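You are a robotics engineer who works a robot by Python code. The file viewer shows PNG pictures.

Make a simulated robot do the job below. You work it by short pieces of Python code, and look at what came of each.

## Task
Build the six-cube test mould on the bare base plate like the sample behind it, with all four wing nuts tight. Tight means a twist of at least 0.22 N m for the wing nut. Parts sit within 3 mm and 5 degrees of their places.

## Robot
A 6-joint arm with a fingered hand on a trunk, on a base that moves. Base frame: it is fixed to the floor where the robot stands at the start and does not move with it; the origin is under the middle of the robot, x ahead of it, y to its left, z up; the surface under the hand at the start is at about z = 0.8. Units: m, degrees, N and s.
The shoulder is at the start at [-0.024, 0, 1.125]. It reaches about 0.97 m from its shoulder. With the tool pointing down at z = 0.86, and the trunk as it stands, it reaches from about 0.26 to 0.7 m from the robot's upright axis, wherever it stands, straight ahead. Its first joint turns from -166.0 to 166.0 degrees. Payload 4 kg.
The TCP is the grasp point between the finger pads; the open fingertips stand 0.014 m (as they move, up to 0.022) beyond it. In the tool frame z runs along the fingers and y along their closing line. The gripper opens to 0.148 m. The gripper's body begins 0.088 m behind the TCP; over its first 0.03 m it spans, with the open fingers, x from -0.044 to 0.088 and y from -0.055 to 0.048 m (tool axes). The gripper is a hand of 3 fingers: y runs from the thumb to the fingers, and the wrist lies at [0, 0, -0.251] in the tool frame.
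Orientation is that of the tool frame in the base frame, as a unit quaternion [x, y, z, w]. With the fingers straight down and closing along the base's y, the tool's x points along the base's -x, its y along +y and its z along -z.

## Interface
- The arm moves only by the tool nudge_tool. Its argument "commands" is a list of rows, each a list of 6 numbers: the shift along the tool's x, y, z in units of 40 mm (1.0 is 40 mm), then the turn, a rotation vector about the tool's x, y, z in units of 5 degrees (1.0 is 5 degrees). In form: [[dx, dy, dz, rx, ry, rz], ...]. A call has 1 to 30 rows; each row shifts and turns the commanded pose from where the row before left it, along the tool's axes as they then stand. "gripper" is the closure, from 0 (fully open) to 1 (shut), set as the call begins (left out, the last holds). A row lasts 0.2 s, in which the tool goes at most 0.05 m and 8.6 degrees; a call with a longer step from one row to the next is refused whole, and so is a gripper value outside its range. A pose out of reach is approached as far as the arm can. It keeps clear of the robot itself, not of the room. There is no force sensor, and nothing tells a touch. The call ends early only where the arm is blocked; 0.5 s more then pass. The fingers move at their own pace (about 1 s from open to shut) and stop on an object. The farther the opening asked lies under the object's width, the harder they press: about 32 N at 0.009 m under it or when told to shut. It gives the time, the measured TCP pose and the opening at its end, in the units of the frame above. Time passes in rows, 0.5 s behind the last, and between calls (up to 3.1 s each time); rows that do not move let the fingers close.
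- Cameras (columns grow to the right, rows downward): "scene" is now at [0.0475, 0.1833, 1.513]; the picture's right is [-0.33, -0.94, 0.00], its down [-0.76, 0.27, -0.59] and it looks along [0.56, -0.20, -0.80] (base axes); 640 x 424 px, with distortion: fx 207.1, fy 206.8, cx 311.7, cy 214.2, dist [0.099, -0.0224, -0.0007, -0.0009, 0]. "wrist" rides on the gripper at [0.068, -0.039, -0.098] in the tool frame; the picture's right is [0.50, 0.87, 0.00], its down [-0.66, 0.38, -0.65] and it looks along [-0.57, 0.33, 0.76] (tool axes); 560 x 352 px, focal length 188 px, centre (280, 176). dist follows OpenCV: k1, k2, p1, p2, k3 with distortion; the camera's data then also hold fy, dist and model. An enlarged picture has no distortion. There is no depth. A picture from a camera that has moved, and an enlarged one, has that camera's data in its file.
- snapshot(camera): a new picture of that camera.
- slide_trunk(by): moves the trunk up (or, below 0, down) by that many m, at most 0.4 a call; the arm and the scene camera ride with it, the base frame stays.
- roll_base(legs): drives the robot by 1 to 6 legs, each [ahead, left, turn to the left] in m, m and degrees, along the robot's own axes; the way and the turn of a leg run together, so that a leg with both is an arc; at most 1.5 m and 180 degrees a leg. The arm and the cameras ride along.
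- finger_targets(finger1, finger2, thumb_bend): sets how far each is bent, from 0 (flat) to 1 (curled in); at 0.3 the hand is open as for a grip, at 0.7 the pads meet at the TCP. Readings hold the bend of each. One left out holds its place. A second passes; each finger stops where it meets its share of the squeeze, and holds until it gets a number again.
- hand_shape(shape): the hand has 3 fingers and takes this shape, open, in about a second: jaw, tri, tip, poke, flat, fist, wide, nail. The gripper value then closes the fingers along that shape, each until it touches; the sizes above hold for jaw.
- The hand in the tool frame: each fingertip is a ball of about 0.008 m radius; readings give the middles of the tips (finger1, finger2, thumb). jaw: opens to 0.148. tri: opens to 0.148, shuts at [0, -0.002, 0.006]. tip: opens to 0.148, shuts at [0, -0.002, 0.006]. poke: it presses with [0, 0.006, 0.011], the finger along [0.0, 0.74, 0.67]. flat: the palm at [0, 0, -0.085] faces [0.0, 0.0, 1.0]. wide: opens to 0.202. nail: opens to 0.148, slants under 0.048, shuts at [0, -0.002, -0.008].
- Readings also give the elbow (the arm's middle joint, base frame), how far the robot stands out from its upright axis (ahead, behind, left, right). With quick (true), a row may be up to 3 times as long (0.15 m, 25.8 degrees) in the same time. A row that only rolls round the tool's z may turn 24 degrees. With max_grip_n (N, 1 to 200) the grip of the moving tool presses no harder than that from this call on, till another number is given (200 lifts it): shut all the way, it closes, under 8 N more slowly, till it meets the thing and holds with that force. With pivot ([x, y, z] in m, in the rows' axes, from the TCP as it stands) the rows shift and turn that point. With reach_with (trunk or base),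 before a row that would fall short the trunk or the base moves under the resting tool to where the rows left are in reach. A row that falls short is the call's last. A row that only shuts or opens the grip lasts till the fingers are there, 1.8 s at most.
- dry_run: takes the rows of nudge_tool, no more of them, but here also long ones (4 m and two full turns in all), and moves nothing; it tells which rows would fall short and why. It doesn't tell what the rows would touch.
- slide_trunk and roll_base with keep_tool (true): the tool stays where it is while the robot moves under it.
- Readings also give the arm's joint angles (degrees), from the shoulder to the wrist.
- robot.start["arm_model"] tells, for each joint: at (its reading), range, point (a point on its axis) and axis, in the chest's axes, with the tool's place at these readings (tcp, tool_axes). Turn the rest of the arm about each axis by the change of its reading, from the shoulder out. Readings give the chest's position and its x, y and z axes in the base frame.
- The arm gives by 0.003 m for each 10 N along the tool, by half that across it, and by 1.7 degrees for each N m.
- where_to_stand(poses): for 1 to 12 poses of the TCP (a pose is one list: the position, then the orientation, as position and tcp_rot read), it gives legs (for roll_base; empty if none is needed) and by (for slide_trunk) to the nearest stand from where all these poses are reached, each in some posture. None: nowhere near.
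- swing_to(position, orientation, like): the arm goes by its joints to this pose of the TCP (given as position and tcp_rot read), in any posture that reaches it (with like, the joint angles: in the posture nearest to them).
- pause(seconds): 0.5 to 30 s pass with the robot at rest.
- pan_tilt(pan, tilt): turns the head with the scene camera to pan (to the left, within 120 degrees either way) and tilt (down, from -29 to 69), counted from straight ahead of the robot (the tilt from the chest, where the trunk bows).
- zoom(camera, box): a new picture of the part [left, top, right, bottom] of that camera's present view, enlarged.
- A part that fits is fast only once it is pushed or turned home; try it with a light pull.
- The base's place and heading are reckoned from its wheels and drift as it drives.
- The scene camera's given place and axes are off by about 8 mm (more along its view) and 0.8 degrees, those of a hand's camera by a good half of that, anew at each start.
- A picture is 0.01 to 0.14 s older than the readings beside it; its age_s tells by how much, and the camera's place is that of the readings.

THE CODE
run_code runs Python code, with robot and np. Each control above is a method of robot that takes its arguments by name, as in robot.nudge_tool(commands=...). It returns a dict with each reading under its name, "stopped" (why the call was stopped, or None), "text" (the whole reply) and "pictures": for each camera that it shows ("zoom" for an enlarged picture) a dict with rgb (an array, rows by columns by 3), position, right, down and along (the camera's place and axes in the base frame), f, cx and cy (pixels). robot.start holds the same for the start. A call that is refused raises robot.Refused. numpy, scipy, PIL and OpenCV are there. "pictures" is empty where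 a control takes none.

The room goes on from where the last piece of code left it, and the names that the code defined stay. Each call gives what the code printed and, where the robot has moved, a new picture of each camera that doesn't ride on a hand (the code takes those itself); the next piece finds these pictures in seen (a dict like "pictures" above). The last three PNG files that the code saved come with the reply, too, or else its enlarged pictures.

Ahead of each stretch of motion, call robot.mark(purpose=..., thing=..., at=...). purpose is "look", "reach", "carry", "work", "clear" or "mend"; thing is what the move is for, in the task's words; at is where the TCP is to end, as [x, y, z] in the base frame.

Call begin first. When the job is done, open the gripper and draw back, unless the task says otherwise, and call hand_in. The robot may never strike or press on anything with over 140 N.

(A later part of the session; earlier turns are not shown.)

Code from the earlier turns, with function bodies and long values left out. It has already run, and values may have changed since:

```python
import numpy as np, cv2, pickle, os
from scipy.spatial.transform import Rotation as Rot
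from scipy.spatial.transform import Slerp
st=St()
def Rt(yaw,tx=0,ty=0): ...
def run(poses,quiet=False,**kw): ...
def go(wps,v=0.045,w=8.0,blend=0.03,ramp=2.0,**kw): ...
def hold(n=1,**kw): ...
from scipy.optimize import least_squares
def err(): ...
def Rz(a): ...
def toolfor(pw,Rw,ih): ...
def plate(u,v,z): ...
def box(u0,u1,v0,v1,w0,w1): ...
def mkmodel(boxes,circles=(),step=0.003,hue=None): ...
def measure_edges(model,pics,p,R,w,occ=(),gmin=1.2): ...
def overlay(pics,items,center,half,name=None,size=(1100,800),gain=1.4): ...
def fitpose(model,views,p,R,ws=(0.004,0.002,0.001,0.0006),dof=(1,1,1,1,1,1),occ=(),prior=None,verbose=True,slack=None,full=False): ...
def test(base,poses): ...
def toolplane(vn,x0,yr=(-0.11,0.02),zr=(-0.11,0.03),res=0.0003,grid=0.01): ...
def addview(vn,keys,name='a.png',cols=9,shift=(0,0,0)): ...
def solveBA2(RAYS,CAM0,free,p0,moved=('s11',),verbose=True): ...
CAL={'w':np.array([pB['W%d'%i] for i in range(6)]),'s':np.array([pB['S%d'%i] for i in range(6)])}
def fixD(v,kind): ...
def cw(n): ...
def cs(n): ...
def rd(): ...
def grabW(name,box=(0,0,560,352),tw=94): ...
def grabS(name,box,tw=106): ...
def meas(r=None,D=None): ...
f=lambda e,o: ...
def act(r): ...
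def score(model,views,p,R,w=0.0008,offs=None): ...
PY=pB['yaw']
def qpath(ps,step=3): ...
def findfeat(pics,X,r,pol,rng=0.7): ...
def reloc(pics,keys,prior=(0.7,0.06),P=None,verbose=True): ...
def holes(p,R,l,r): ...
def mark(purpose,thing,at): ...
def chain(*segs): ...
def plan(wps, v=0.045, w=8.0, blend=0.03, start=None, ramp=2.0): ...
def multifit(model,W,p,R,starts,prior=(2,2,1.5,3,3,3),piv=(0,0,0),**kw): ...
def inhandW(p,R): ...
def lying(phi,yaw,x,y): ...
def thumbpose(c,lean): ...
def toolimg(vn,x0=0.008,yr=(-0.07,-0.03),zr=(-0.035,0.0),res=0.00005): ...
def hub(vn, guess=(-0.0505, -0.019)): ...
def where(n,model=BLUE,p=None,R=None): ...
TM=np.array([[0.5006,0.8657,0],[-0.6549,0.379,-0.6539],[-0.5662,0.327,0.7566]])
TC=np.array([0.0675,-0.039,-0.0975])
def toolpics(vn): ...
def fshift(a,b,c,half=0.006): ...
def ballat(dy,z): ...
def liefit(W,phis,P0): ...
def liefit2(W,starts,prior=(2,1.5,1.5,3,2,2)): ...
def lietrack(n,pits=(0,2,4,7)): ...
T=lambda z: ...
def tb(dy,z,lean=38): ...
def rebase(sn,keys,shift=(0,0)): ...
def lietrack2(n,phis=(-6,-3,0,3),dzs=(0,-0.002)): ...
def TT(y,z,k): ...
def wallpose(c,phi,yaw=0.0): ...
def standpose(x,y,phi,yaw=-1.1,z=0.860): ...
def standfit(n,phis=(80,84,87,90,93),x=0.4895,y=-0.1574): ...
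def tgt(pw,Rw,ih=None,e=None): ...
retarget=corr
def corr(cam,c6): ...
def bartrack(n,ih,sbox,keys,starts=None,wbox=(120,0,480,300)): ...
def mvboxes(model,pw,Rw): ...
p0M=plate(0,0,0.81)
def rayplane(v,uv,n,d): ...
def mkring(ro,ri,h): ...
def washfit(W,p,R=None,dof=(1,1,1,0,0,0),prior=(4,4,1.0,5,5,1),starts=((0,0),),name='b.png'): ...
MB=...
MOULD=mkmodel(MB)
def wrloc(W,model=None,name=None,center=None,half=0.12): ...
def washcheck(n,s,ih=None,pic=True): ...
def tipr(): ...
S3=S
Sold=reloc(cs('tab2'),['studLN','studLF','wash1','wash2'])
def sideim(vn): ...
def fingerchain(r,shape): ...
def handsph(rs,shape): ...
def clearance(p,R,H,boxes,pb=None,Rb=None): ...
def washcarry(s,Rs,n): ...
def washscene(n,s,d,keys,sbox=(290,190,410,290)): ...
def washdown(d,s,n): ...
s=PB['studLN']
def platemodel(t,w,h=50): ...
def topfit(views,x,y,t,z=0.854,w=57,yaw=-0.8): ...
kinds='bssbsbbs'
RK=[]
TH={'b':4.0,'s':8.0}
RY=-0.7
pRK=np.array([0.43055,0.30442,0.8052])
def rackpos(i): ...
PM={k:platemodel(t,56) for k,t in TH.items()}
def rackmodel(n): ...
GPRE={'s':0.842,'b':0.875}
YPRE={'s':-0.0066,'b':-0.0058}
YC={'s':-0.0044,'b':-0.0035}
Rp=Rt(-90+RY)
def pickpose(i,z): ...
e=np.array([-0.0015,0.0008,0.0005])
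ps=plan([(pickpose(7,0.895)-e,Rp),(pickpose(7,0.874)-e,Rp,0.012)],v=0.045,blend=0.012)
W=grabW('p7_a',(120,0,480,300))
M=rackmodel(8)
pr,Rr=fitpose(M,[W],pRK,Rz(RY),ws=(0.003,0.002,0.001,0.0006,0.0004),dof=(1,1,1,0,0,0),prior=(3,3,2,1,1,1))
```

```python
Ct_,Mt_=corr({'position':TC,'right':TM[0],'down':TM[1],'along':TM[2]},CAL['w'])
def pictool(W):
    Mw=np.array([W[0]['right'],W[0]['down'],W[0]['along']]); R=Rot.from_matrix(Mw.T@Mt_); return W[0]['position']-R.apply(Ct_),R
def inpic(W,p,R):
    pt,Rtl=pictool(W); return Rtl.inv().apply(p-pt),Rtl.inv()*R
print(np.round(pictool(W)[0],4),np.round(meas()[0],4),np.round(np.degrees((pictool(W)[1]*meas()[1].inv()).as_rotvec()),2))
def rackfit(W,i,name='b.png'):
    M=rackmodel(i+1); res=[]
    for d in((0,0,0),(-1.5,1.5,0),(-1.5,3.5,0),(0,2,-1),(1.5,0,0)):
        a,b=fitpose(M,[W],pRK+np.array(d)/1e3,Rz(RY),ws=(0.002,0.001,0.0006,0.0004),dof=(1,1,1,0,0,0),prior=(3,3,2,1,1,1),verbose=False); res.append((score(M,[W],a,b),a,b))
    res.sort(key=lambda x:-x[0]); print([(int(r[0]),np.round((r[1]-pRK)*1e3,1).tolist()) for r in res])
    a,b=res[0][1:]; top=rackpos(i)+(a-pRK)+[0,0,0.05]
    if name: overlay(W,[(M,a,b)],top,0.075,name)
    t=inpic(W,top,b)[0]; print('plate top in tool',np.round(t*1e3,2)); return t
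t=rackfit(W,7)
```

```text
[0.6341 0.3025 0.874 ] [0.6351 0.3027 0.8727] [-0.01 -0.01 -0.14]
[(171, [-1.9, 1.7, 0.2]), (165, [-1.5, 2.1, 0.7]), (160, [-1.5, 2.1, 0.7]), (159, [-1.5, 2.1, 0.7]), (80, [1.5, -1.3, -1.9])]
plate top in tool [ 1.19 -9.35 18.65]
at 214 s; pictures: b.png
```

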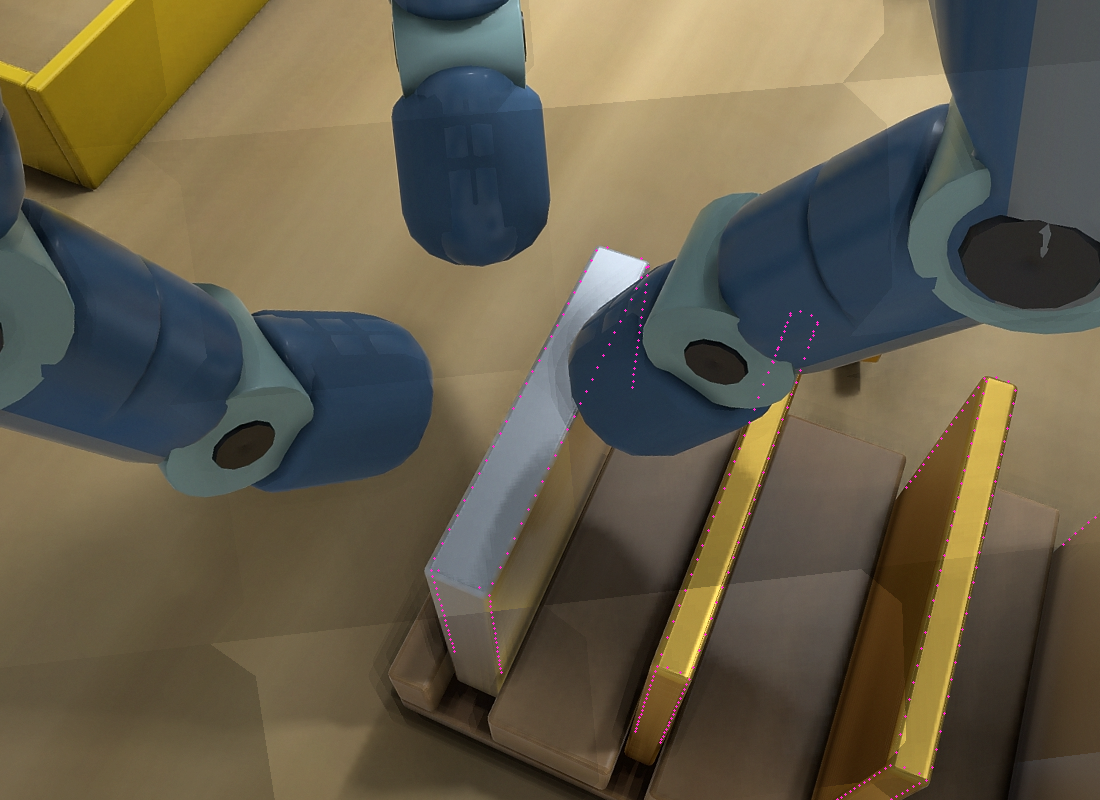

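```python
def pickdown(t,k,zt=0.0):
    d=t-np.array([0,YPRE[k],zt]); p0=st.cp.copy(); R0=st.cR; lat=np.r_[d[:2],0]; H_=d[2]
    run([(p0+R0.apply(lat*f+[0,0,z]),R0) for f,z in((0.7,0.002),(1,0.006),(1,H_-0.007),(1,H_-0.0025),(1,H_))])
pickdown(t,'s')
W=grabW('p7_b',(120,0,480,300)); t=rackfit(W,7)
```

```text
t 215.9 stop=None pos [0.631  0.3033 0.8546] yaw -90.61 zax [-0.0085 -0.0028 -1.    ] open 0.0234
   meas-cmd mm [-0.9  0.9 -0.3] deg [-0.16  0.49  0.09] bend [0.64, 0.64, 0.63] tips [[0.0171, 0.0098, 0.0056], [-0.0169, 0.0102, 0.0059], [0.0004, -0.0201, 0.0062]]
   q [-28.9, 45.8, 0.0, 82.6, -5.1, 45.5, 33.0] chest [0.0842, 0.0205, 1.129] base [0.1378, 0.0192, 0.0]
[(154, [-1.3, 0.4, -0.9]), (154, [-1.3, 0.4, -0.9]), (145, [-1.6, 0.2, -1.4]), (134, [-1.6, 0.8, -1.3]), (78, [1.7, -2.1, -3.5])]
plate top in tool [-0.8  -5.96 -0.54]
at 216 s; pictures: scene, b.png
```

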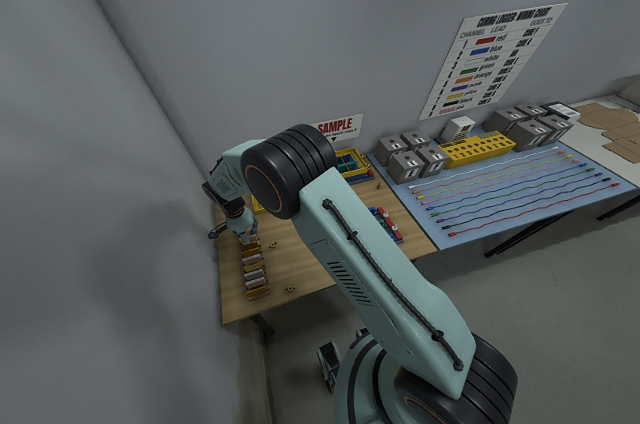

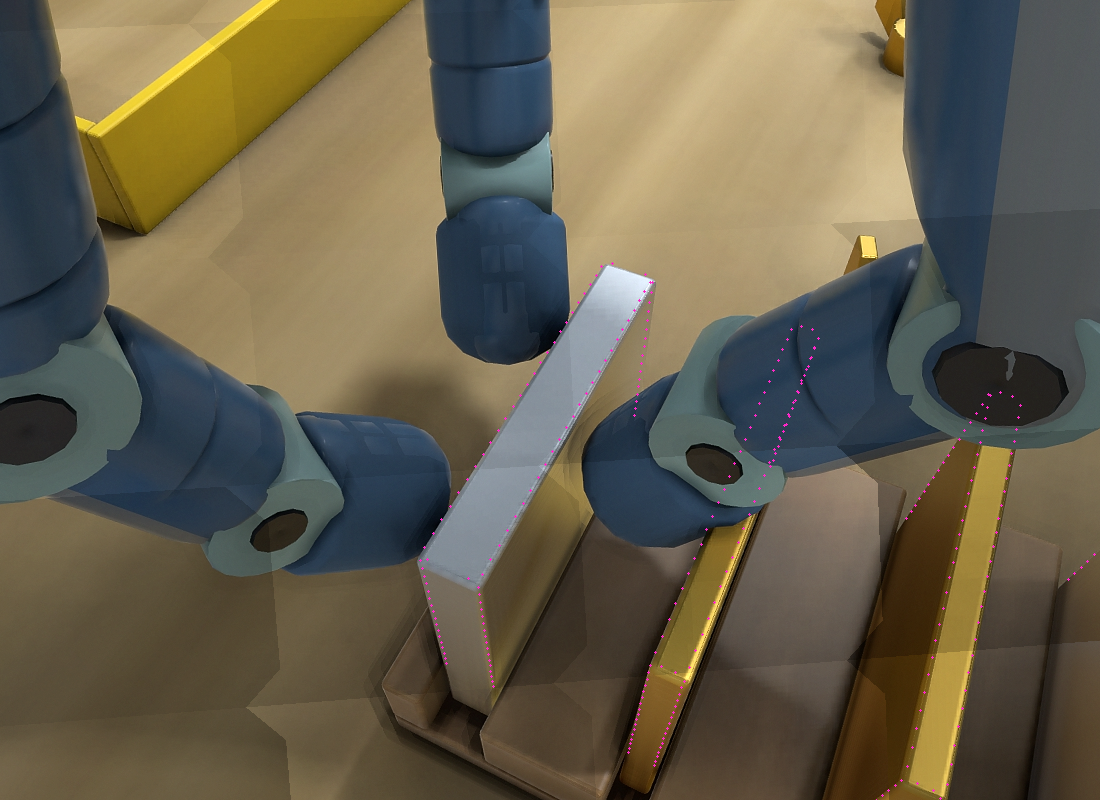

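```python
def platefit(W,k,p,R,starts=None,name='b.png',prior=(2,2,2,4,4,4),half=0.075):
    M=PM[k]; piv=(0,0,0.044)
    a,b=multifit(M,W,p,R,starts or [((0,0,z),(0,t,y)) for z in(0,) for t in(-5,-2.5,0,2.5,5) for y in(-3,0,3)],prior=prior,piv=piv)
    if name: overlay(W,[(M,a,b)],a+b.apply([0,0,0.03]),half,name)
    ti,Ri=inpic(W,a+b.apply([0,0,0.05]),b); print('top in tool',np.round(ti*1e3,1)); return a,b
p0=st.cp+st.cR.apply([-0.0005,-0.0015,0])
run([(p0,st.cR)]*3,gripper=1,max_grip_n=8)
mark('carry','silver end plate',plate(0.033,-0.0845,0.86))
run([(st.cp+[0,0,z],st.cR) for z in(0.004,0.012,0.022)])
W=grabW('p7_c',(120,0,480,300)); pt_,Rt_=pictool(W)
pp,RR=platefit(W,'s',pt_+Rt_.apply([0,-0.0045,0.0495]),Rz(RY))
```

```text
t 216.9 stop=None pos [0.6301 0.3013 0.8542] yaw -90.61 zax [-0.0085 -0.0028 -1.    ] open 0.0086
   meas-cmd mm [-0.3 -0.6 -0.7] deg [-0.16  0.49  0.09] bend [0.67, 0.69, 0.66] tips [[0.0109, 0.0062, 0.0057], [-0.0073, 0.0046, 0.007], [-0.0006, -0.0173, 0.007]]
   q [-28.9, 45.6, 0.0, 83.0, -5.1, 45.3, 33.0] chest [0.0842, 0.0204, 1.129] base [0.1378, 0.0192, 0.0]
t 218.1 stop=None pos [0.63   0.302  0.8762] yaw -90.61 zax [-0.0085 -0.0028 -1.    ] open 0.0086
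   meas-cmd mm [-0.4  0.1 -0.7] deg [-0.16  0.49  0.09] bend [0.7, 0.71, 0.66] tips [[0.0067, 0.0049, 0.0044], [-0.0054, 0.0059, 0.0052], [0.0004, -0.0152, 0.0055]]
   q [-29.0, 43.5, 0.0, 83.1, -4.9, 47.3, 32.9] chest [0.0844, 0.0206, 1.129] base [0.1378, 0.0192, 0.0]
scores [101, 100, 100, 99, 90, 85, 84, 84, 78, 68, 65, 64, 61, 61, 60]
fit pos [626.36 303.34 829.41] rpy [-0.31 -2.72 -0.58] ['140 pts med 0.03'] sd [0.11 0.26 0.45 0.29 0.12 0.14] off []
top in tool [ 1.7 -6.3 -2. ]
at 218 s; pictures: scene, b.png
```

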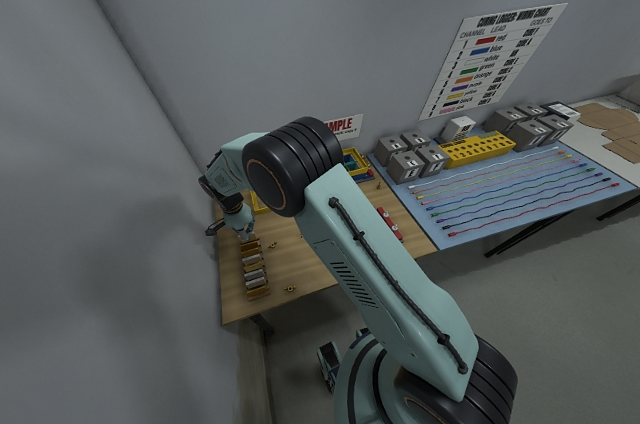

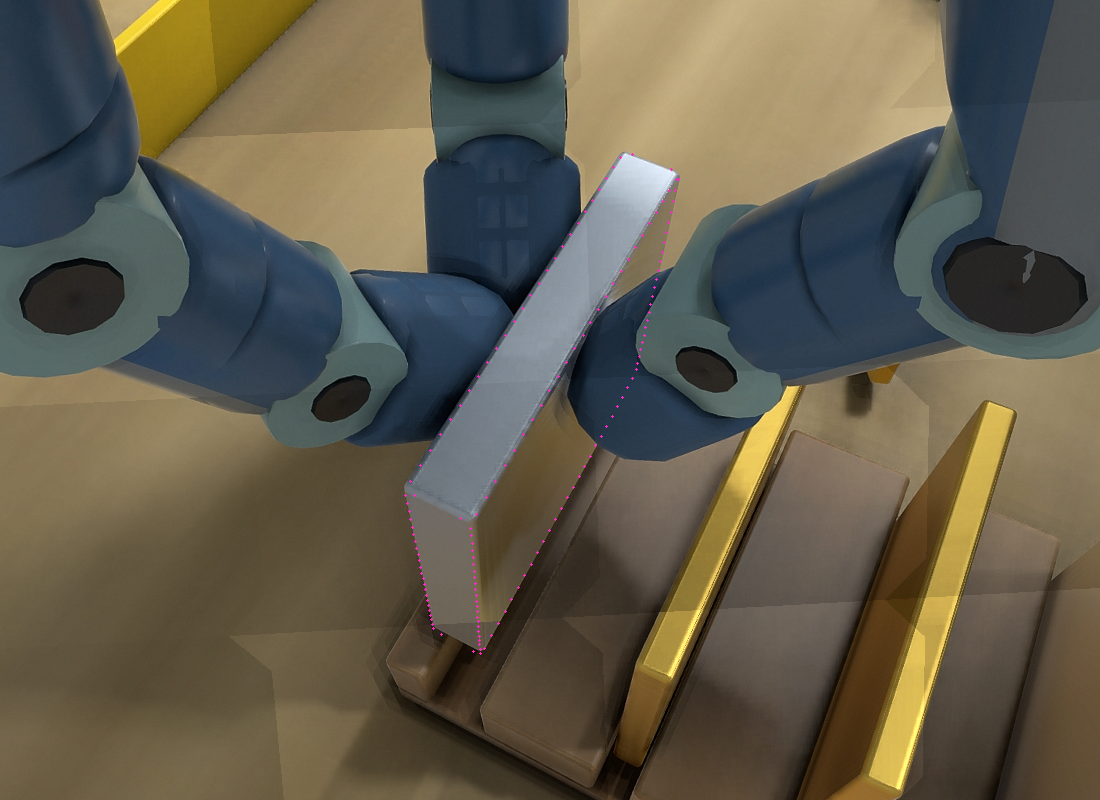

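```python
def platemodel(t,w,h=50):
    X=[];T=[]; hs=np.array([t/2,w/2,h/2])
    for ax,n in((0,5 if t>6 else 3),(1,24),(2,20)):
        o=[a for a in range(3) if a!=ax]
        for s1 in(-1,1):
            for s2 in(-1,1):
                for q in np.linspace(-(hs[ax]-1.3),hs[ax]-1.3,n):
                    x=np.zeros(3); x[ax]=q; x[o[0]]=s1*hs[o[0]]; x[o[1]]=s2*hs[o[1]]; x[2]+=h/2; X.append(x/1e3); T.append(np.eye(3)[ax])
    return {'X':np.array(X),'T':np.array(T),'boxes':[box(-t/2+.05,t/2-.05,-w/2+.05,w/2-.05,0.05,h-.05)],'hue':None}
S=reloc(grabS('p7_c',[225,205,290,270]),[],verbose=False) if False else grabS('p7_c',[220,205,290,275])
for w,h in((56,50),(56.5,50),(57,50),(56,49.5),(56,50.5)):
    M=platemodel(8,w,h); a,b=fitpose(M,[W],pp,RR,ws=(0.001,0.0006,0.0004),prior=(3,3,3,4,4,4)); print(w,h,score(M,[W],a,b),np.round(inpic(W,a+b.apply([0,0,h/1e3]),b)[0]*1e3,1))
M=platemodel(8,56,50); a,b=fitpose(M,[W],pp,RR,ws=(0.001,0.0006,0.0004),prior=(3,3,3,4,4,4))
overlay(W,[(M,a,b)],a+[0,0,0.03],0.05,'b.png'); overlay(S,[(M,a,b)],a+[0,0,0.03],0.06,'a.png')
```

```text
fit pos [626.4  303.22 829.26] rpy [-0.38 -2.72 -0.61] ['136 pts med 0.03'] sd [0.1  0.26 0.33 0.25 0.11 0.15] off []
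56 50 97 [ 1.6 -6.2 -1.9]
fit pos [626.51 302.97 828.7 ] rpy [-0.2  -2.62 -0.52] ['135 pts med 0.03'] sd [0.1  0.24 0.34 0.23 0.11 0.15] off []
56.5 50 93 [ 1.2 -6.  -1.3]
fit pos [626.61 302.67 828.23] rpy [-0.09 -2.56 -0.46] ['135 pts med 0.04'] sd [0.11 0.24 0.4  0.24 0.12 0.15] off []
57 50 97 [ 0.8 -5.8 -0.9]
fit pos [626.29 303.33 829.82] rpy [-0.3  -2.64 -0.59] ['136 pts med 0.03'] sd [0.1  0.26 0.32 0.25 0.11 0.15] off []
56 49.5 97 [ 1.7 -6.2 -2. ]
fit pos [626.5  303.07 828.7 ] rpy [-0.51 -2.78 -0.66] ['137 pts med 0.04'] sd [0.11 0.27 0.35 0.26 0.11 0.16] off []
56 50.5 97 [ 1.6 -6.2 -1.8]
fit pos [626.4  303.22 829.26] rpy [-0.38 -2.72 -0.61] ['136 pts med 0.03'] sd [0.1  0.26 0.33 0.25 0.11 0.15] off []
at 218 s; pictures: b.png, a.png
```

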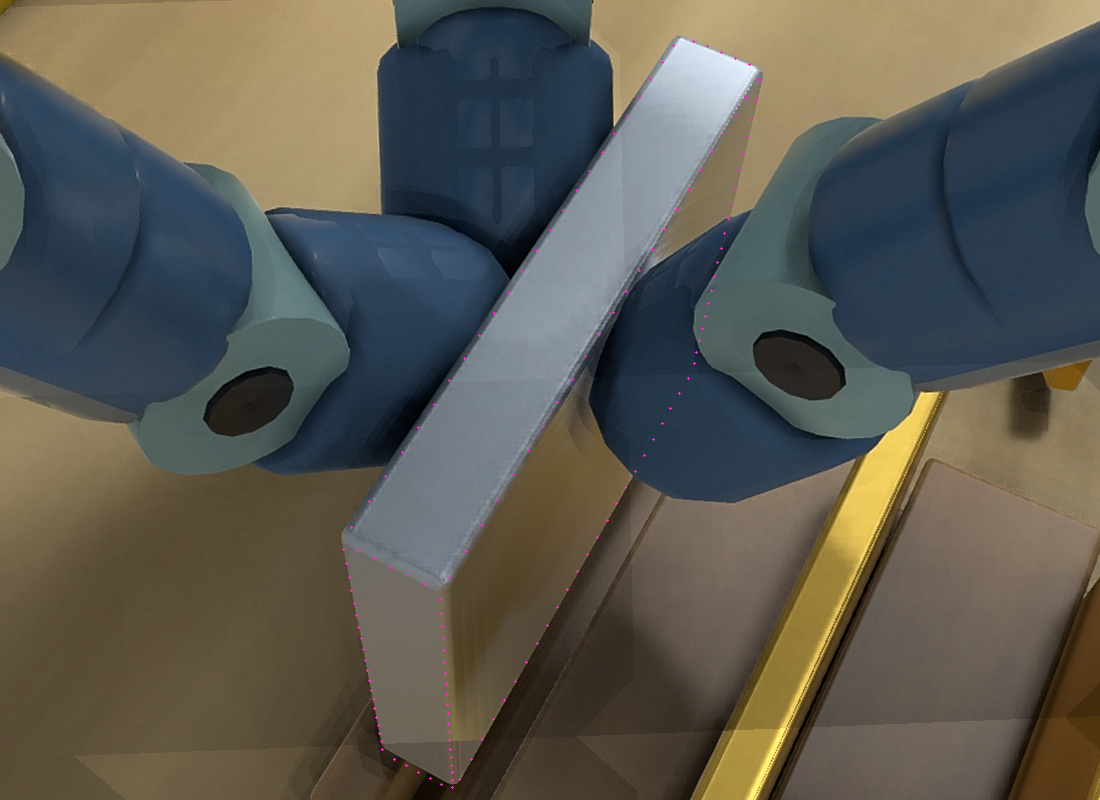

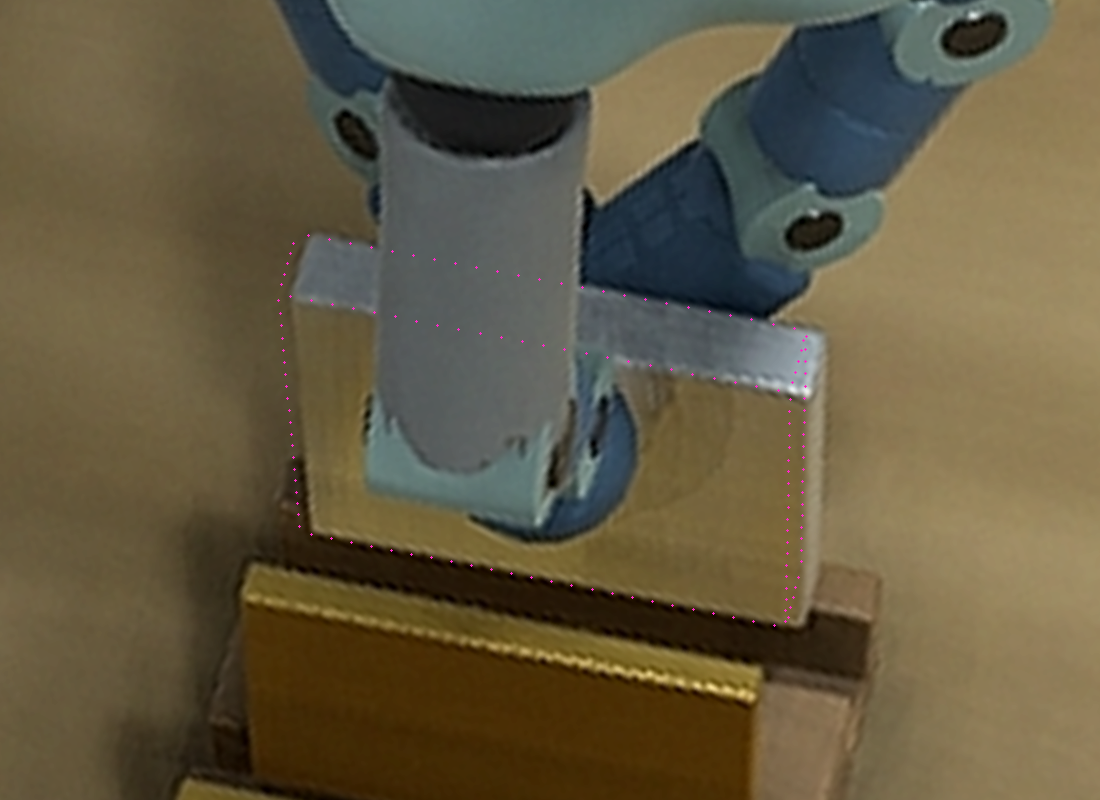

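```python
PM={k:platemodel(t,56.4,50) for k,t in TH.items()}
RS=Rz(PY-90)
def slotpos(row,v): return plate(0.0325 if row>0 else -0.03325,v+0.0002,0.81)
def platecarry(ihp,ps_,w=14):
    e=np.array([-0.0008,0.0005,0.0003])
    p1,R1=toolfor(ps_+[0,0,0.068],RS,ihp); p2,R2=toolfor(ps_+[0,0,0.0535],RS,ihp)
    b=st.cp+st.cR.apply(ihp[0]); up=st.cp+[0,-0.012,0.872-b[2]]
    sl=Slerp([0,1],Rot.concatenate([st.cR,R1])); mid=up+(p1-e-up)*0.85
    ps=plan([(up,st.cR,0.025),(mid,R1),(p1-e,R1),(p2-e,R2,0.008)],v=0.044,w=8.3,blend=0.012)
    q=qpath(ps,3); assert q[:,-1].max()<0.5,q
    run(ps)
def plateslot(n,k,ihp,ps_,starts=None,sbox=(300,190,420,280),joint=True):
    W=grabW('w'+n,(60,0,520,330)); off=wrloc(W); pt_,Rt_=pictool(W)
    a,b=platefit(W,k,pt_+Rt_.apply(ihp[0]),Rt_*ihp[1],starts=starts)
    d=Rz(-PY).apply(a-off-ps_); print('WRIST bottom-slot (u,v,z)',np.round(d*1e3,2),'rot',np.round(np.degrees((b*RS.inv()).as_rotvec()),2))
    S=grabS('s'+n,list(sbox)); pm_,_=fitpose(MOULD,[S],p0M,Rz(PY),ws=(0.0015,0.001,0.0006),dof=(1,1,0,0,0,0),verbose=False); so=pm_-p0M
    S=[dict(q,position=q['position']-so) for q in S]; W2=[dict(q,position=q['position']-off) for q in W]
    a2,b2,o2=fitpose(PM[k],[W2,S],a-off,b,slack=[0.15,0],ws=(0.0015,0.001,0.0006,0.0004),full=True,prior=(2,2,2,2,2,2))
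    d2=Rz(-PY).apply(a2-ps_); print('JOINT bottom-slot (u,v,z)',np.round(d2*1e3,2),'rot',np.round(np.degrees((b2*RS.inv()).as_rotvec()),2),'scene off',np.round(so*1e3,2))
    overlay(S,[(PM[k],a2,b2)],a2+[0,0,0.02],0.07,'a.png'); overlay(W2,[(PM[k],a2,b2)],a2+[0,0,0.02],0.075,'b.png')
    return (a-off,b),(a2,b2),inpic(W2,a2,b2)
ihp=inpic(W,a+[0,-0.0005,-0.0008],b)
sp=slotpos(1,-0.0845)
platecarry(ihp,sp)
fw,fj,ihp=plateslot('p7_d','s',ihp,sp)
```

```text
t 221.8 stop=None pos [ 0.557  -0.1924  0.9122] yaw 179.28 zax [-0.0018  0.052  -0.9986] open 0.0090
   meas-cmd mm [-1.3  0.9  0.4] deg [-0.08  0.34  0.16] bend [0.7, 0.71, 0.66] tips [[0.0067, 0.0049, 0.0044], [-0.0054, 0.0059, 0.0052], [0.0004, -0.0152, 0.0055]]
   q [27.4, 29.0, 0.0, 105.2, 9.3, 40.9, 56.5] chest [0.0842, 0.0204, 1.129] base [0.1377, 0.0192, 0.0]
fit pos [ 527.4  -100.86  810.06] rpy [ 0.    0.   -0.77] ['723 pts med 0.11'] sd [0.04 0.04 0.07] off []
wrist offset [0.07 1.07 0.06]
scores [95, 94, 94, 89, 88, 86, 84, 83, 75, 70, 69, 62, 62, 60, 58]
fit pos [ 558.28 -186.4   863.94] rpy [ -0.86   0.62 -90.6 ] ['137 pts med 0.06'] sd [0.18 0.09 0.3  0.11 0.21 0.14] off []
top in tool [ 1.1 -5.1 -0.6]
WRIST bottom-slot (u,v,z) [-0.47 -0.82 53.88] rot [0.63 0.86 0.17]
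fit pos [ 558.18 -187.57  863.87] rpy [ -0.74   0.29 -91.17] ['136 pts med 0.11', '143 pts med 0.19'] sd [0.16 0.13 0.2  0.12 0.21 0.12] off [[0.05, 0.07, -0.02]]
JOINT bottom-slot (u,v,z) [-0.5  -0.92 53.87] rot [ 0.3   0.74 -0.4 ] scene off [-0.01 -0.08  0.  ]
at 222 s; pictures: scene, a.png, b.png
```

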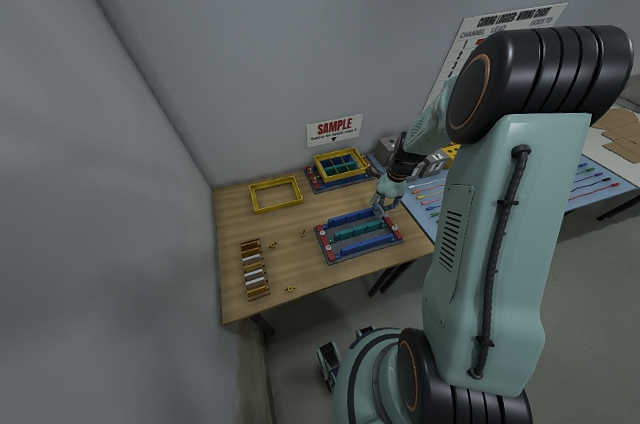

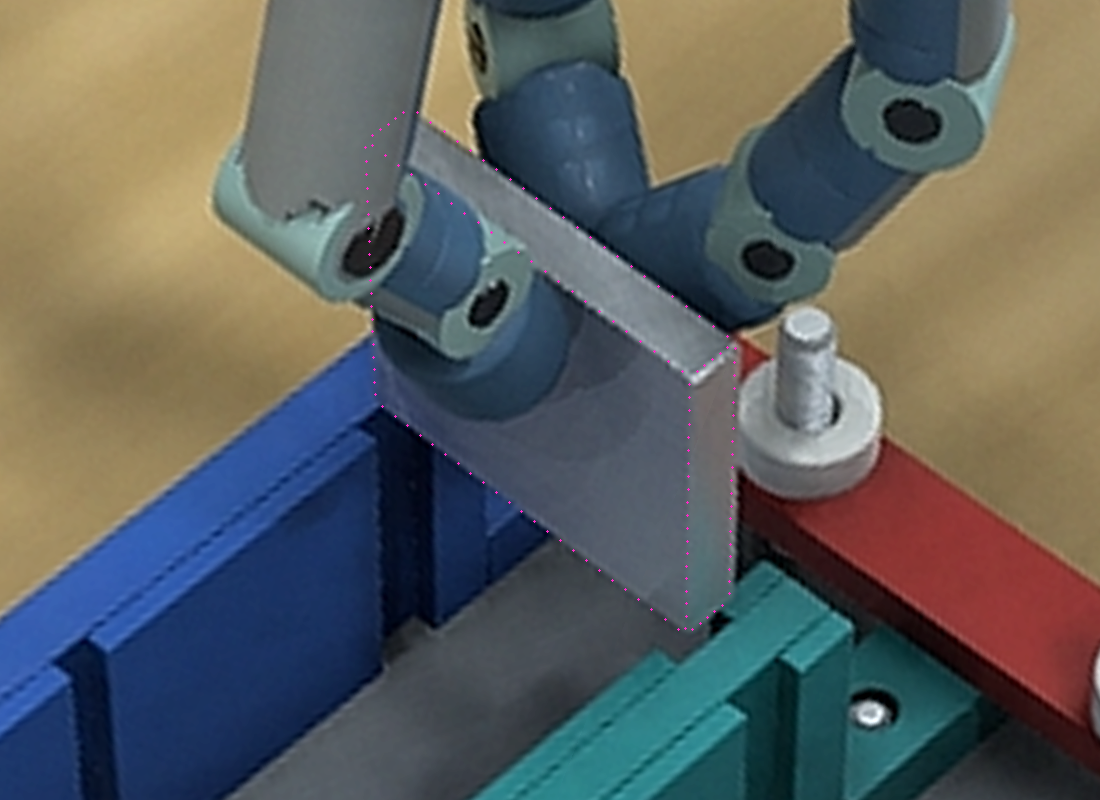

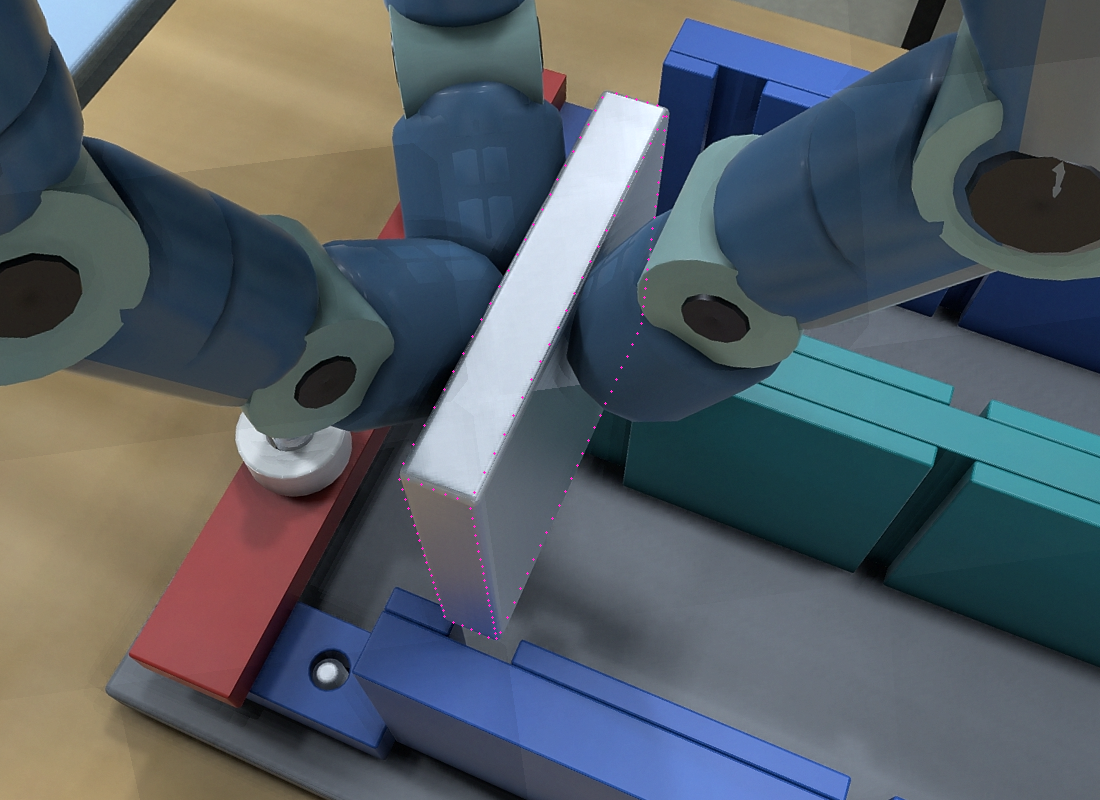

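```python
def plateenter(f,sp,depth=0.007,bias=(-0.0002,0)):
    pt,Rtt=retarget(f[0],f[1],sp+[bias[0],bias[1],0.052],RS)
    zs=[0,1.5,3.5,6]+[2+depth*1e3]
    run([(pt+[0,0,-z/1e3],Rtt) for z in zs])
def platecheck(n,k,ihp,sp,name='b.png'):
    W=grabW('w'+n,(60,0,520,330)); off=wrloc(W); pt_,Rt_=pictool(W)
    p0,R0=pt_+Rt_.apply(ihp[0]),Rt_*ihp[1]; M=PM[k]; res=[]; occ=[(MB,p0M+off,Rz(PY))]
    for dz in(0,0.003,0.006,0.009):
        a,b=fitpose(M,[W],p0+[0,0,dz],R0,ws=(0.002,0.001,0.0006),prior=(1,1,1.5,1.5,1.5,1.5),occ=occ,verbose=False); res.append((score(M,[W],a,b),a,b))
    res.sort(key=lambda x:-x[0]); a,b=res[0][1:]
    if name: overlay(W,[(M,a,b)],a+[0,0,0.04],0.075,name)
    d=Rz(-PY).apply(a-off-sp); print([int(r[0]) for r in res],'bottom-slot',np.round(d*1e3,2),'rot',np.round(np.degrees((b*RS.inv()).as_rotvec()),2),'slip in hand',np.round((a-p0)*1e3,1))
    return (a-off,b),d
plateenter(fj,sp)
f,d=platecheck('p7_e','s',ihp,sp)
```

```text
t 223.1 stop=None pos [ 0.5564 -0.192   0.9025] yaw 179.19 zax [ 0.0142  0.0459 -0.9988] open 0.0090
   meas-cmd mm [-1.6  0.1  1.6] deg [-0.12  0.16 -0.38] bend [0.7, 0.71, 0.66] tips [[0.0067, 0.0049, 0.0044], [-0.0054, 0.0059, 0.0052], [0.0004, -0.0152, 0.0055]]
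   q [27.3, 29.6, 0.0, 106.3, 10.0, 38.2, 55.8] chest [0.0844, 0.0204, 1.129] base [0.1378, 0.0192, 0.0]
fit pos [ 526.94 -100.95  810.12] rpy [ 0.    0.   -0.77] ['691 pts med 0.12'] sd [0.04 0.04 0.07] off []
wrist offset [-0.39  0.98  0.12]
[88, 87, 79, 61] bottom-slot [ 0.61  0.09 43.8 ] rot [ 1.49 -0.9  -0.03] slip in hand [0.4 1.2 0.1]
at 223 s; pictures: scene, b.png
```

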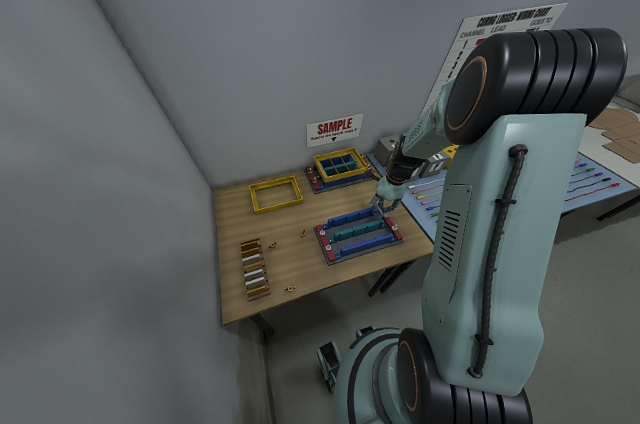

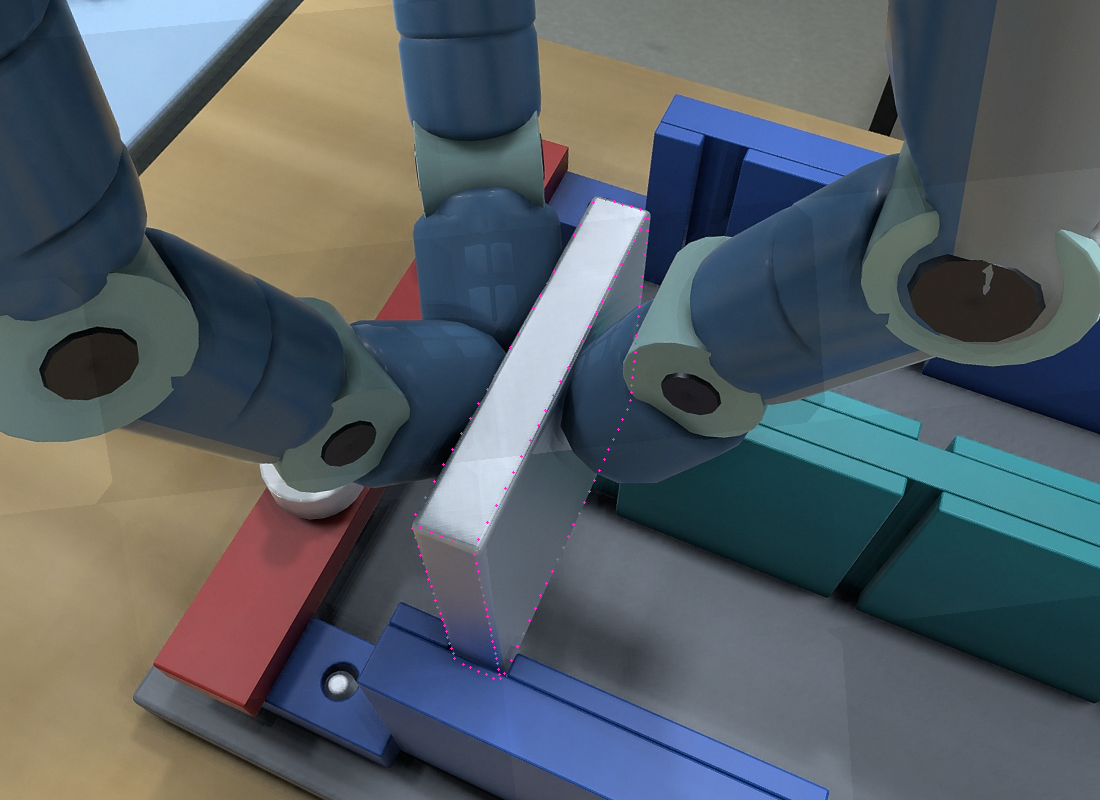

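```python
def platehome(f,d,k,sp,n,nextk=None):
    top=f[0]+f[1].apply([0,0,0.044])-sp; lat=-np.r_[top[:2],0]*0.7+[-0.0003,0,0]; H_=d[2]-0.0003; p0=st.cp.copy()
    run([(p0+lat*min(1,f_*1.5)+[0,0,-H_*f_],st.cR) for f_ in(0.08,0.24,0.44,0.64,0.82,0.94,1)],quiet=True)
    mark('clear','silver end plate' if k=='s' else 'brass divider',st.cp+[0,0,0.03])
    hold(1,gripper=min(GPRE[k],GPRE[nextk or k]))
    W=grabW('w'+n,(60,0,520,330)); off=wrloc(W); M=PM[k]; occ=[(MB,p0M+off,Rz(PY))]; res=[]
    for dz in(0,0.003,0.006):
        a,b=fitpose(M,[W],sp+off+[0,0,dz],RS,ws=(0.0015,0.001,0.0006),prior=(0.7,0.7,1.5,1,1,1),occ=occ,verbose=False); res.append((score(M,[W],a,b),a,b))
    res.sort(key=lambda x:-x[0]); a,b=res[0][1:]
    overlay(W,[(M,a,b)],a+[0,0,0.04],0.075,'b.png'); print([int(r[0]) for r in res],'seat',np.round(Rz(-PY).apply(a-off-sp)*1e3,2),np.round(np.degrees((b*RS.inv()).as_rotvec()),2))
platehome(f,d,'s',sp,'p7_f')
```

```text
t 226.1 stop=None pos [ 0.5578 -0.1925  0.8588] yaw 179.30 zax [ 0.0162  0.0459 -0.9988] open 0.0258
   meas-cmd mm [ 0.  -1.1  1.4] deg [-0.12  0.05 -0.27] bend [0.63, 0.62, 0.63] tips [[0.0175, 0.0113, 0.0054], [-0.0192, 0.0137, 0.0061], [0.0007, -0.0203, 0.0056]]
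   q [27.0, 34.5, 0.0, 106.5, 11.2, 33.2, 54.6] chest [0.0844, 0.0202, 1.129] base [0.1378, 0.0192, 0.0]
fit pos [ 527.81 -102.28  809.09] rpy [ 0.    0.   -0.77] ['579 pts med 0.09'] sd [0.04 0.03 0.06] off []
wrist offset [ 0.48 -0.35 -0.91]
[81, 77, 76] seat [0.21 0.69 2.8 ] [0.24 0.21 0.49]
at 226 s; pictures: scene, b.png
```

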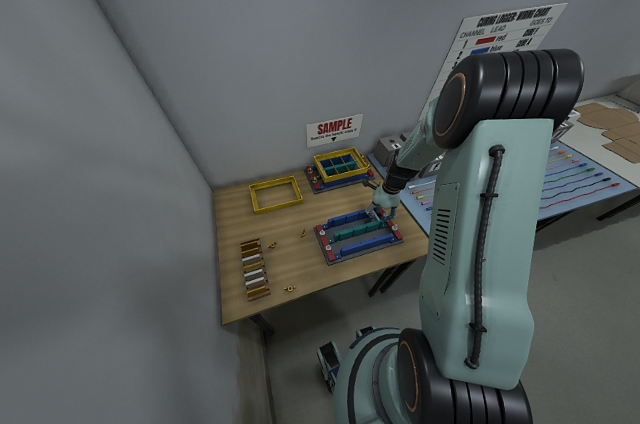

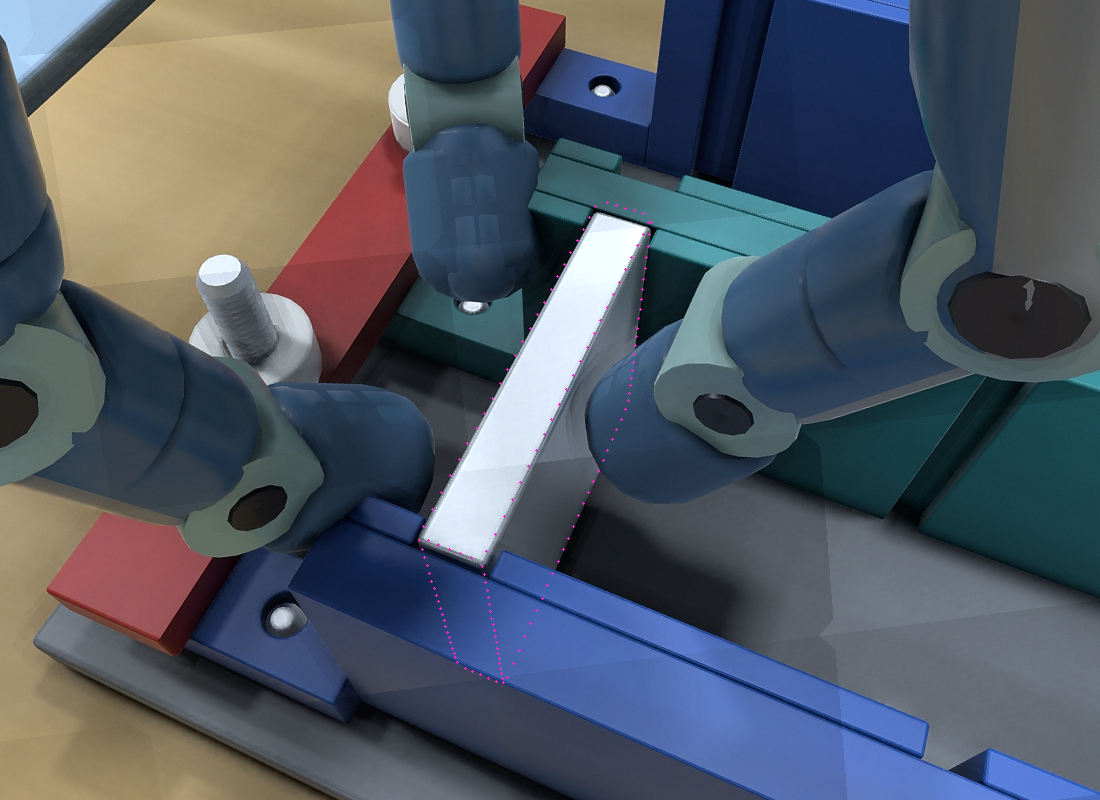

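```python
NAME={'s':'silver end plate','b':'brass divider'}; GREL={'s':0.872,'b':0.905}
def togo(i,e=(0.0006,0.0,0.0005)):
    k=kinds[i]; e=np.array(e); mark('reach',NAME[k],pickpose(i,0.855))
    up=np.r_[st.cp[:2],0.893]; ph=pickpose(i,0.895)-e; mid=up+(ph-up)*0.88
    ps=plan([(up,st.cR,0.022),(mid,Rp),(ph,Rp),(pickpose(i,0.874)-e,Rp,0.012)],v=0.046,w=8.3,blend=0.012)
    q=qpath(ps,3); assert q[:,-1].max()<0.5,q
    run(ps[:2],quiet=True) if False else None
    return ps
def rackmodel(n):
    X=[];T=[];B=[]
    for i in range(n):
        M=PM[kinds[i]]; k=M['X'][:,2]>0.014; o=np.array([0.028*i,0,0]); X.append(M['X'][k]+o); T.append(M['T'][k]); B+=[(lo+o,hi+o) for lo,hi in M['boxes']]
    return {'X':np.vstack(X),'T':np.vstack(T),'boxes':B,'hue':None}
run(togo(6),gripper=GPRE['b'])
W=grabW('p6_a',(120,0,480,300)); t=rackfit(W,6)
```

```text
t 230.0 stop=None pos [0.6038 0.3029 0.8737] yaw -91.10 zax [-0.0014 -0.0014 -1.    ] open 0.0177
   meas-cmd mm [0.  0.6 0.2] deg [-0.08  0.08 -0.4 ] bend [0.65, 0.65, 0.65] tips [[0.0143, 0.0081, 0.0058], [-0.0151, 0.0089, 0.0053], [-0.0001, -0.0168, 0.0064]]
   q [-30.3, 40.9, 0.0, 89.4, -5.6, 43.3, 35.2] chest [0.0842, 0.0206, 1.129] base [0.1378, 0.0192, 0.0]
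[(163, [0.4, -0.2, -0.3]), (163, [0.4, -0.2, -0.3]), (162, [0.3, 0.5, -0.2]), (149, [-0.0, -0.5, -1.1]), (145, [-0.0, 2.8, -0.6])]
plate top in tool [ 0.28 -6.44 17.82]
at 230 s; pictures: scene, b.png
```

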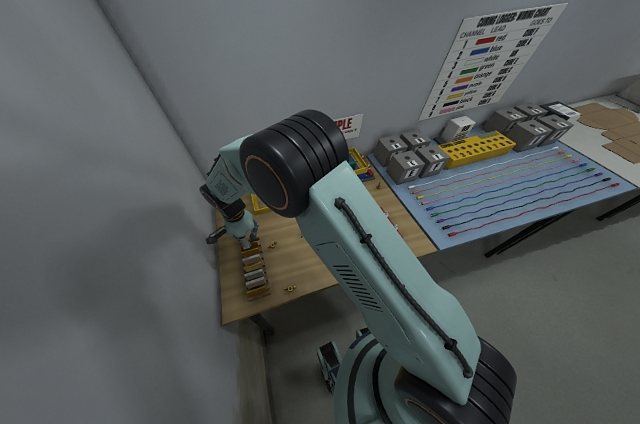

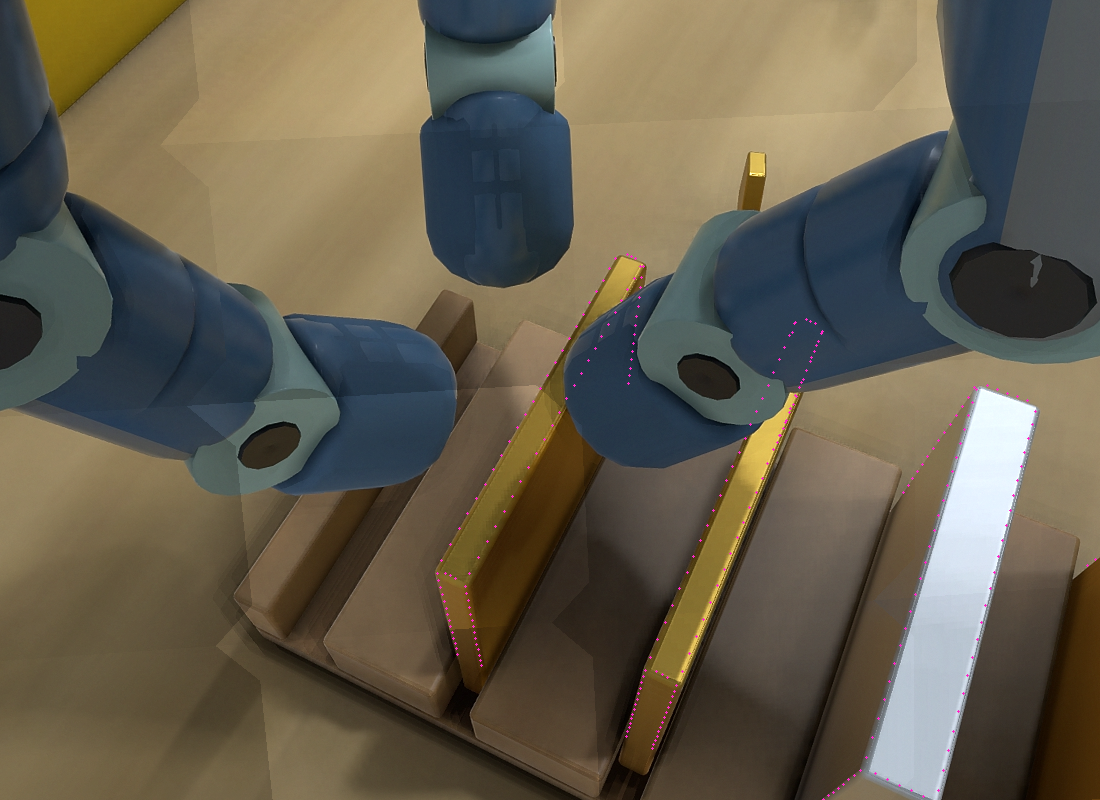

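```python
def platepick(i,t,sp):
    k=kinds[i]; pickdown(t,k)
    p0=st.cp+st.cR.apply([0,-0.0015 if k=='s' else -0.002,0])
    run([(p0,st.cR)]*3,gripper=1,max_grip_n=8,quiet=True)
    mark('carry',NAME[k],sp+[0,0,0.05])
    run([(st.cp+[0,0,z],st.cR) for z in(0.004,0.012,0.022)])
    W=grabW('p%d_c'%i,(120,0,480,300)); pt_,Rt_=pictool(W)
    a,b=platefit(W,k,pt_+Rt_.apply([0,YC[k]-0.0005,0.0495]),Rz(RY))
    return inpic(W,a,b)
sp=slotpos(1,-0.0275)
ihp=platepick(6,t,sp)
```

```text
t 231.4 stop=None pos [0.6024 0.3035 0.8558] yaw -91.10 zax [-0.0014 -0.0014 -1.    ] open 0.0177
   meas-cmd mm [-0.7  0.9  0.1] deg [-0.08  0.08 -0.4 ] bend [0.65, 0.65, 0.65] tips [[0.0143, 0.0081, 0.0058], [-0.0151, 0.0089, 0.0053], [-0.0001, -0.0168, 0.0064]]
   q [-30.3, 42.8, 0.0, 89.4, -5.8, 41.6, 35.5] chest [0.0842, 0.0205, 1.129] base [0.1378, 0.0192, 0.0]
t 233.5 stop=None pos [0.5992 0.302  0.8767] yaw -91.10 zax [-0.0014 -0.0014 -1.    ] open 0.0039
   meas-cmd mm [-1.9 -0.6 -1. ] deg [-0.08  0.08 -0.4 ] bend [0.7, 0.7, 0.68] tips [[0.0059, 0.0049, 0.0051], [-0.0064, 0.0045, 0.006], [0.0003, -0.0118, 0.0064]]
   q [-30.5, 40.2, 0.0, 90.0, -5.6, 43.5, 35.5] chest [0.0843, 0.0206, 1.129] base [0.1378, 0.0192, 0.0]
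scores [91, 90, 90, 89, 89, 85, 72, 70, 66, 65, 63, 62, 58, 57, 54]
fit pos [598.48 302.29 828.75] rpy [-0.34 -1.68 -1.11] ['124 pts med 0.04'] sd [0.15 0.27 0.64 0.27 0.14 0.15] off []
top in tool [ 0.1 -4.  -0.7]
at 234 s; pictures: scene, b.png
```

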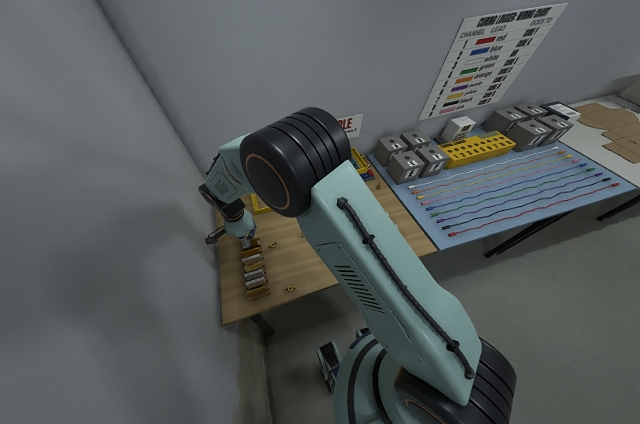

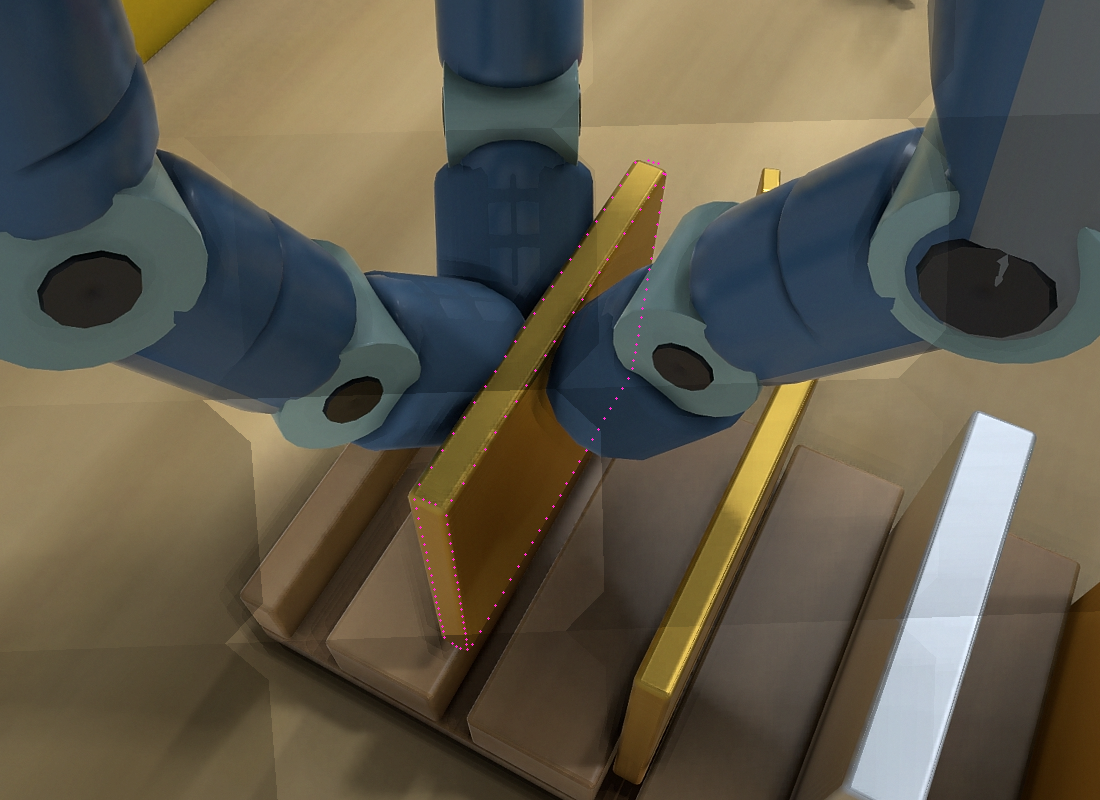

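```python
platecarry(ihp,sp)
fw,fj,ihp=plateslot('p6_d','b',ihp,sp)
```

```text
t 237.2 stop=None pos [ 0.5575 -0.1325  0.915 ] yaw 178.94 zax [-0.0017  0.034  -0.9994] open 0.0038
   meas-cmd mm [-2.6  1.7  2.7] deg [ 0.13  0.32 -0.23] bend [0.7, 0.7, 0.68] tips [[0.0059, 0.0049, 0.0051], [-0.0055, 0.0048, 0.0045], [0.0003, -0.0118, 0.0064]]
   q [20.4, 25.9, 0.0, 110.2, 7.3, 37.8, 65.0] chest [0.0842, 0.0205, 1.129] base [0.1377, 0.0192, 0.0]
fit pos [ 527.24 -102.2   808.8 ] rpy [ 0.    0.   -0.77] ['824 pts med 0.12'] sd [0.03 0.03 0.07] off []
wrist offset [-0.09 -0.27 -1.2 ]
scores [77, 76, 70, 69, 68, 64, 51, 51, 51, 49, 49, 48, 47, 45, 45]
fit pos [ 559.76 -131.31  863.9 ] rpy [ -0.36  -0.4  -91.94] ['127 pts med 0.09'] sd [0.29 0.13 0.41 0.14 0.32 0.17] off []
top in tool [ 0.4 -3.7 -0.2]
WRIST bottom-slot (u,v,z) [ 0.41 -1.36 55.09] rot [-0.39  0.37 -1.17]
fit pos [ 559.4  -131.14  865.02] rpy [ -0.07  -0.66 -91.33] ['119 pts med 0.05', '137 pts med 0.19'] sd [0.2  0.13 0.25 0.1  0.27 0.12] off [[0.02, 0.03, -0.0]]
JOINT bottom-slot (u,v,z) [-0.04 -1.48 55.02] rot [-0.65  0.09 -0.56] scene off [-0.09 -0.01  0.  ]
at 237 s; pictures: scene, a.png, b.png
```

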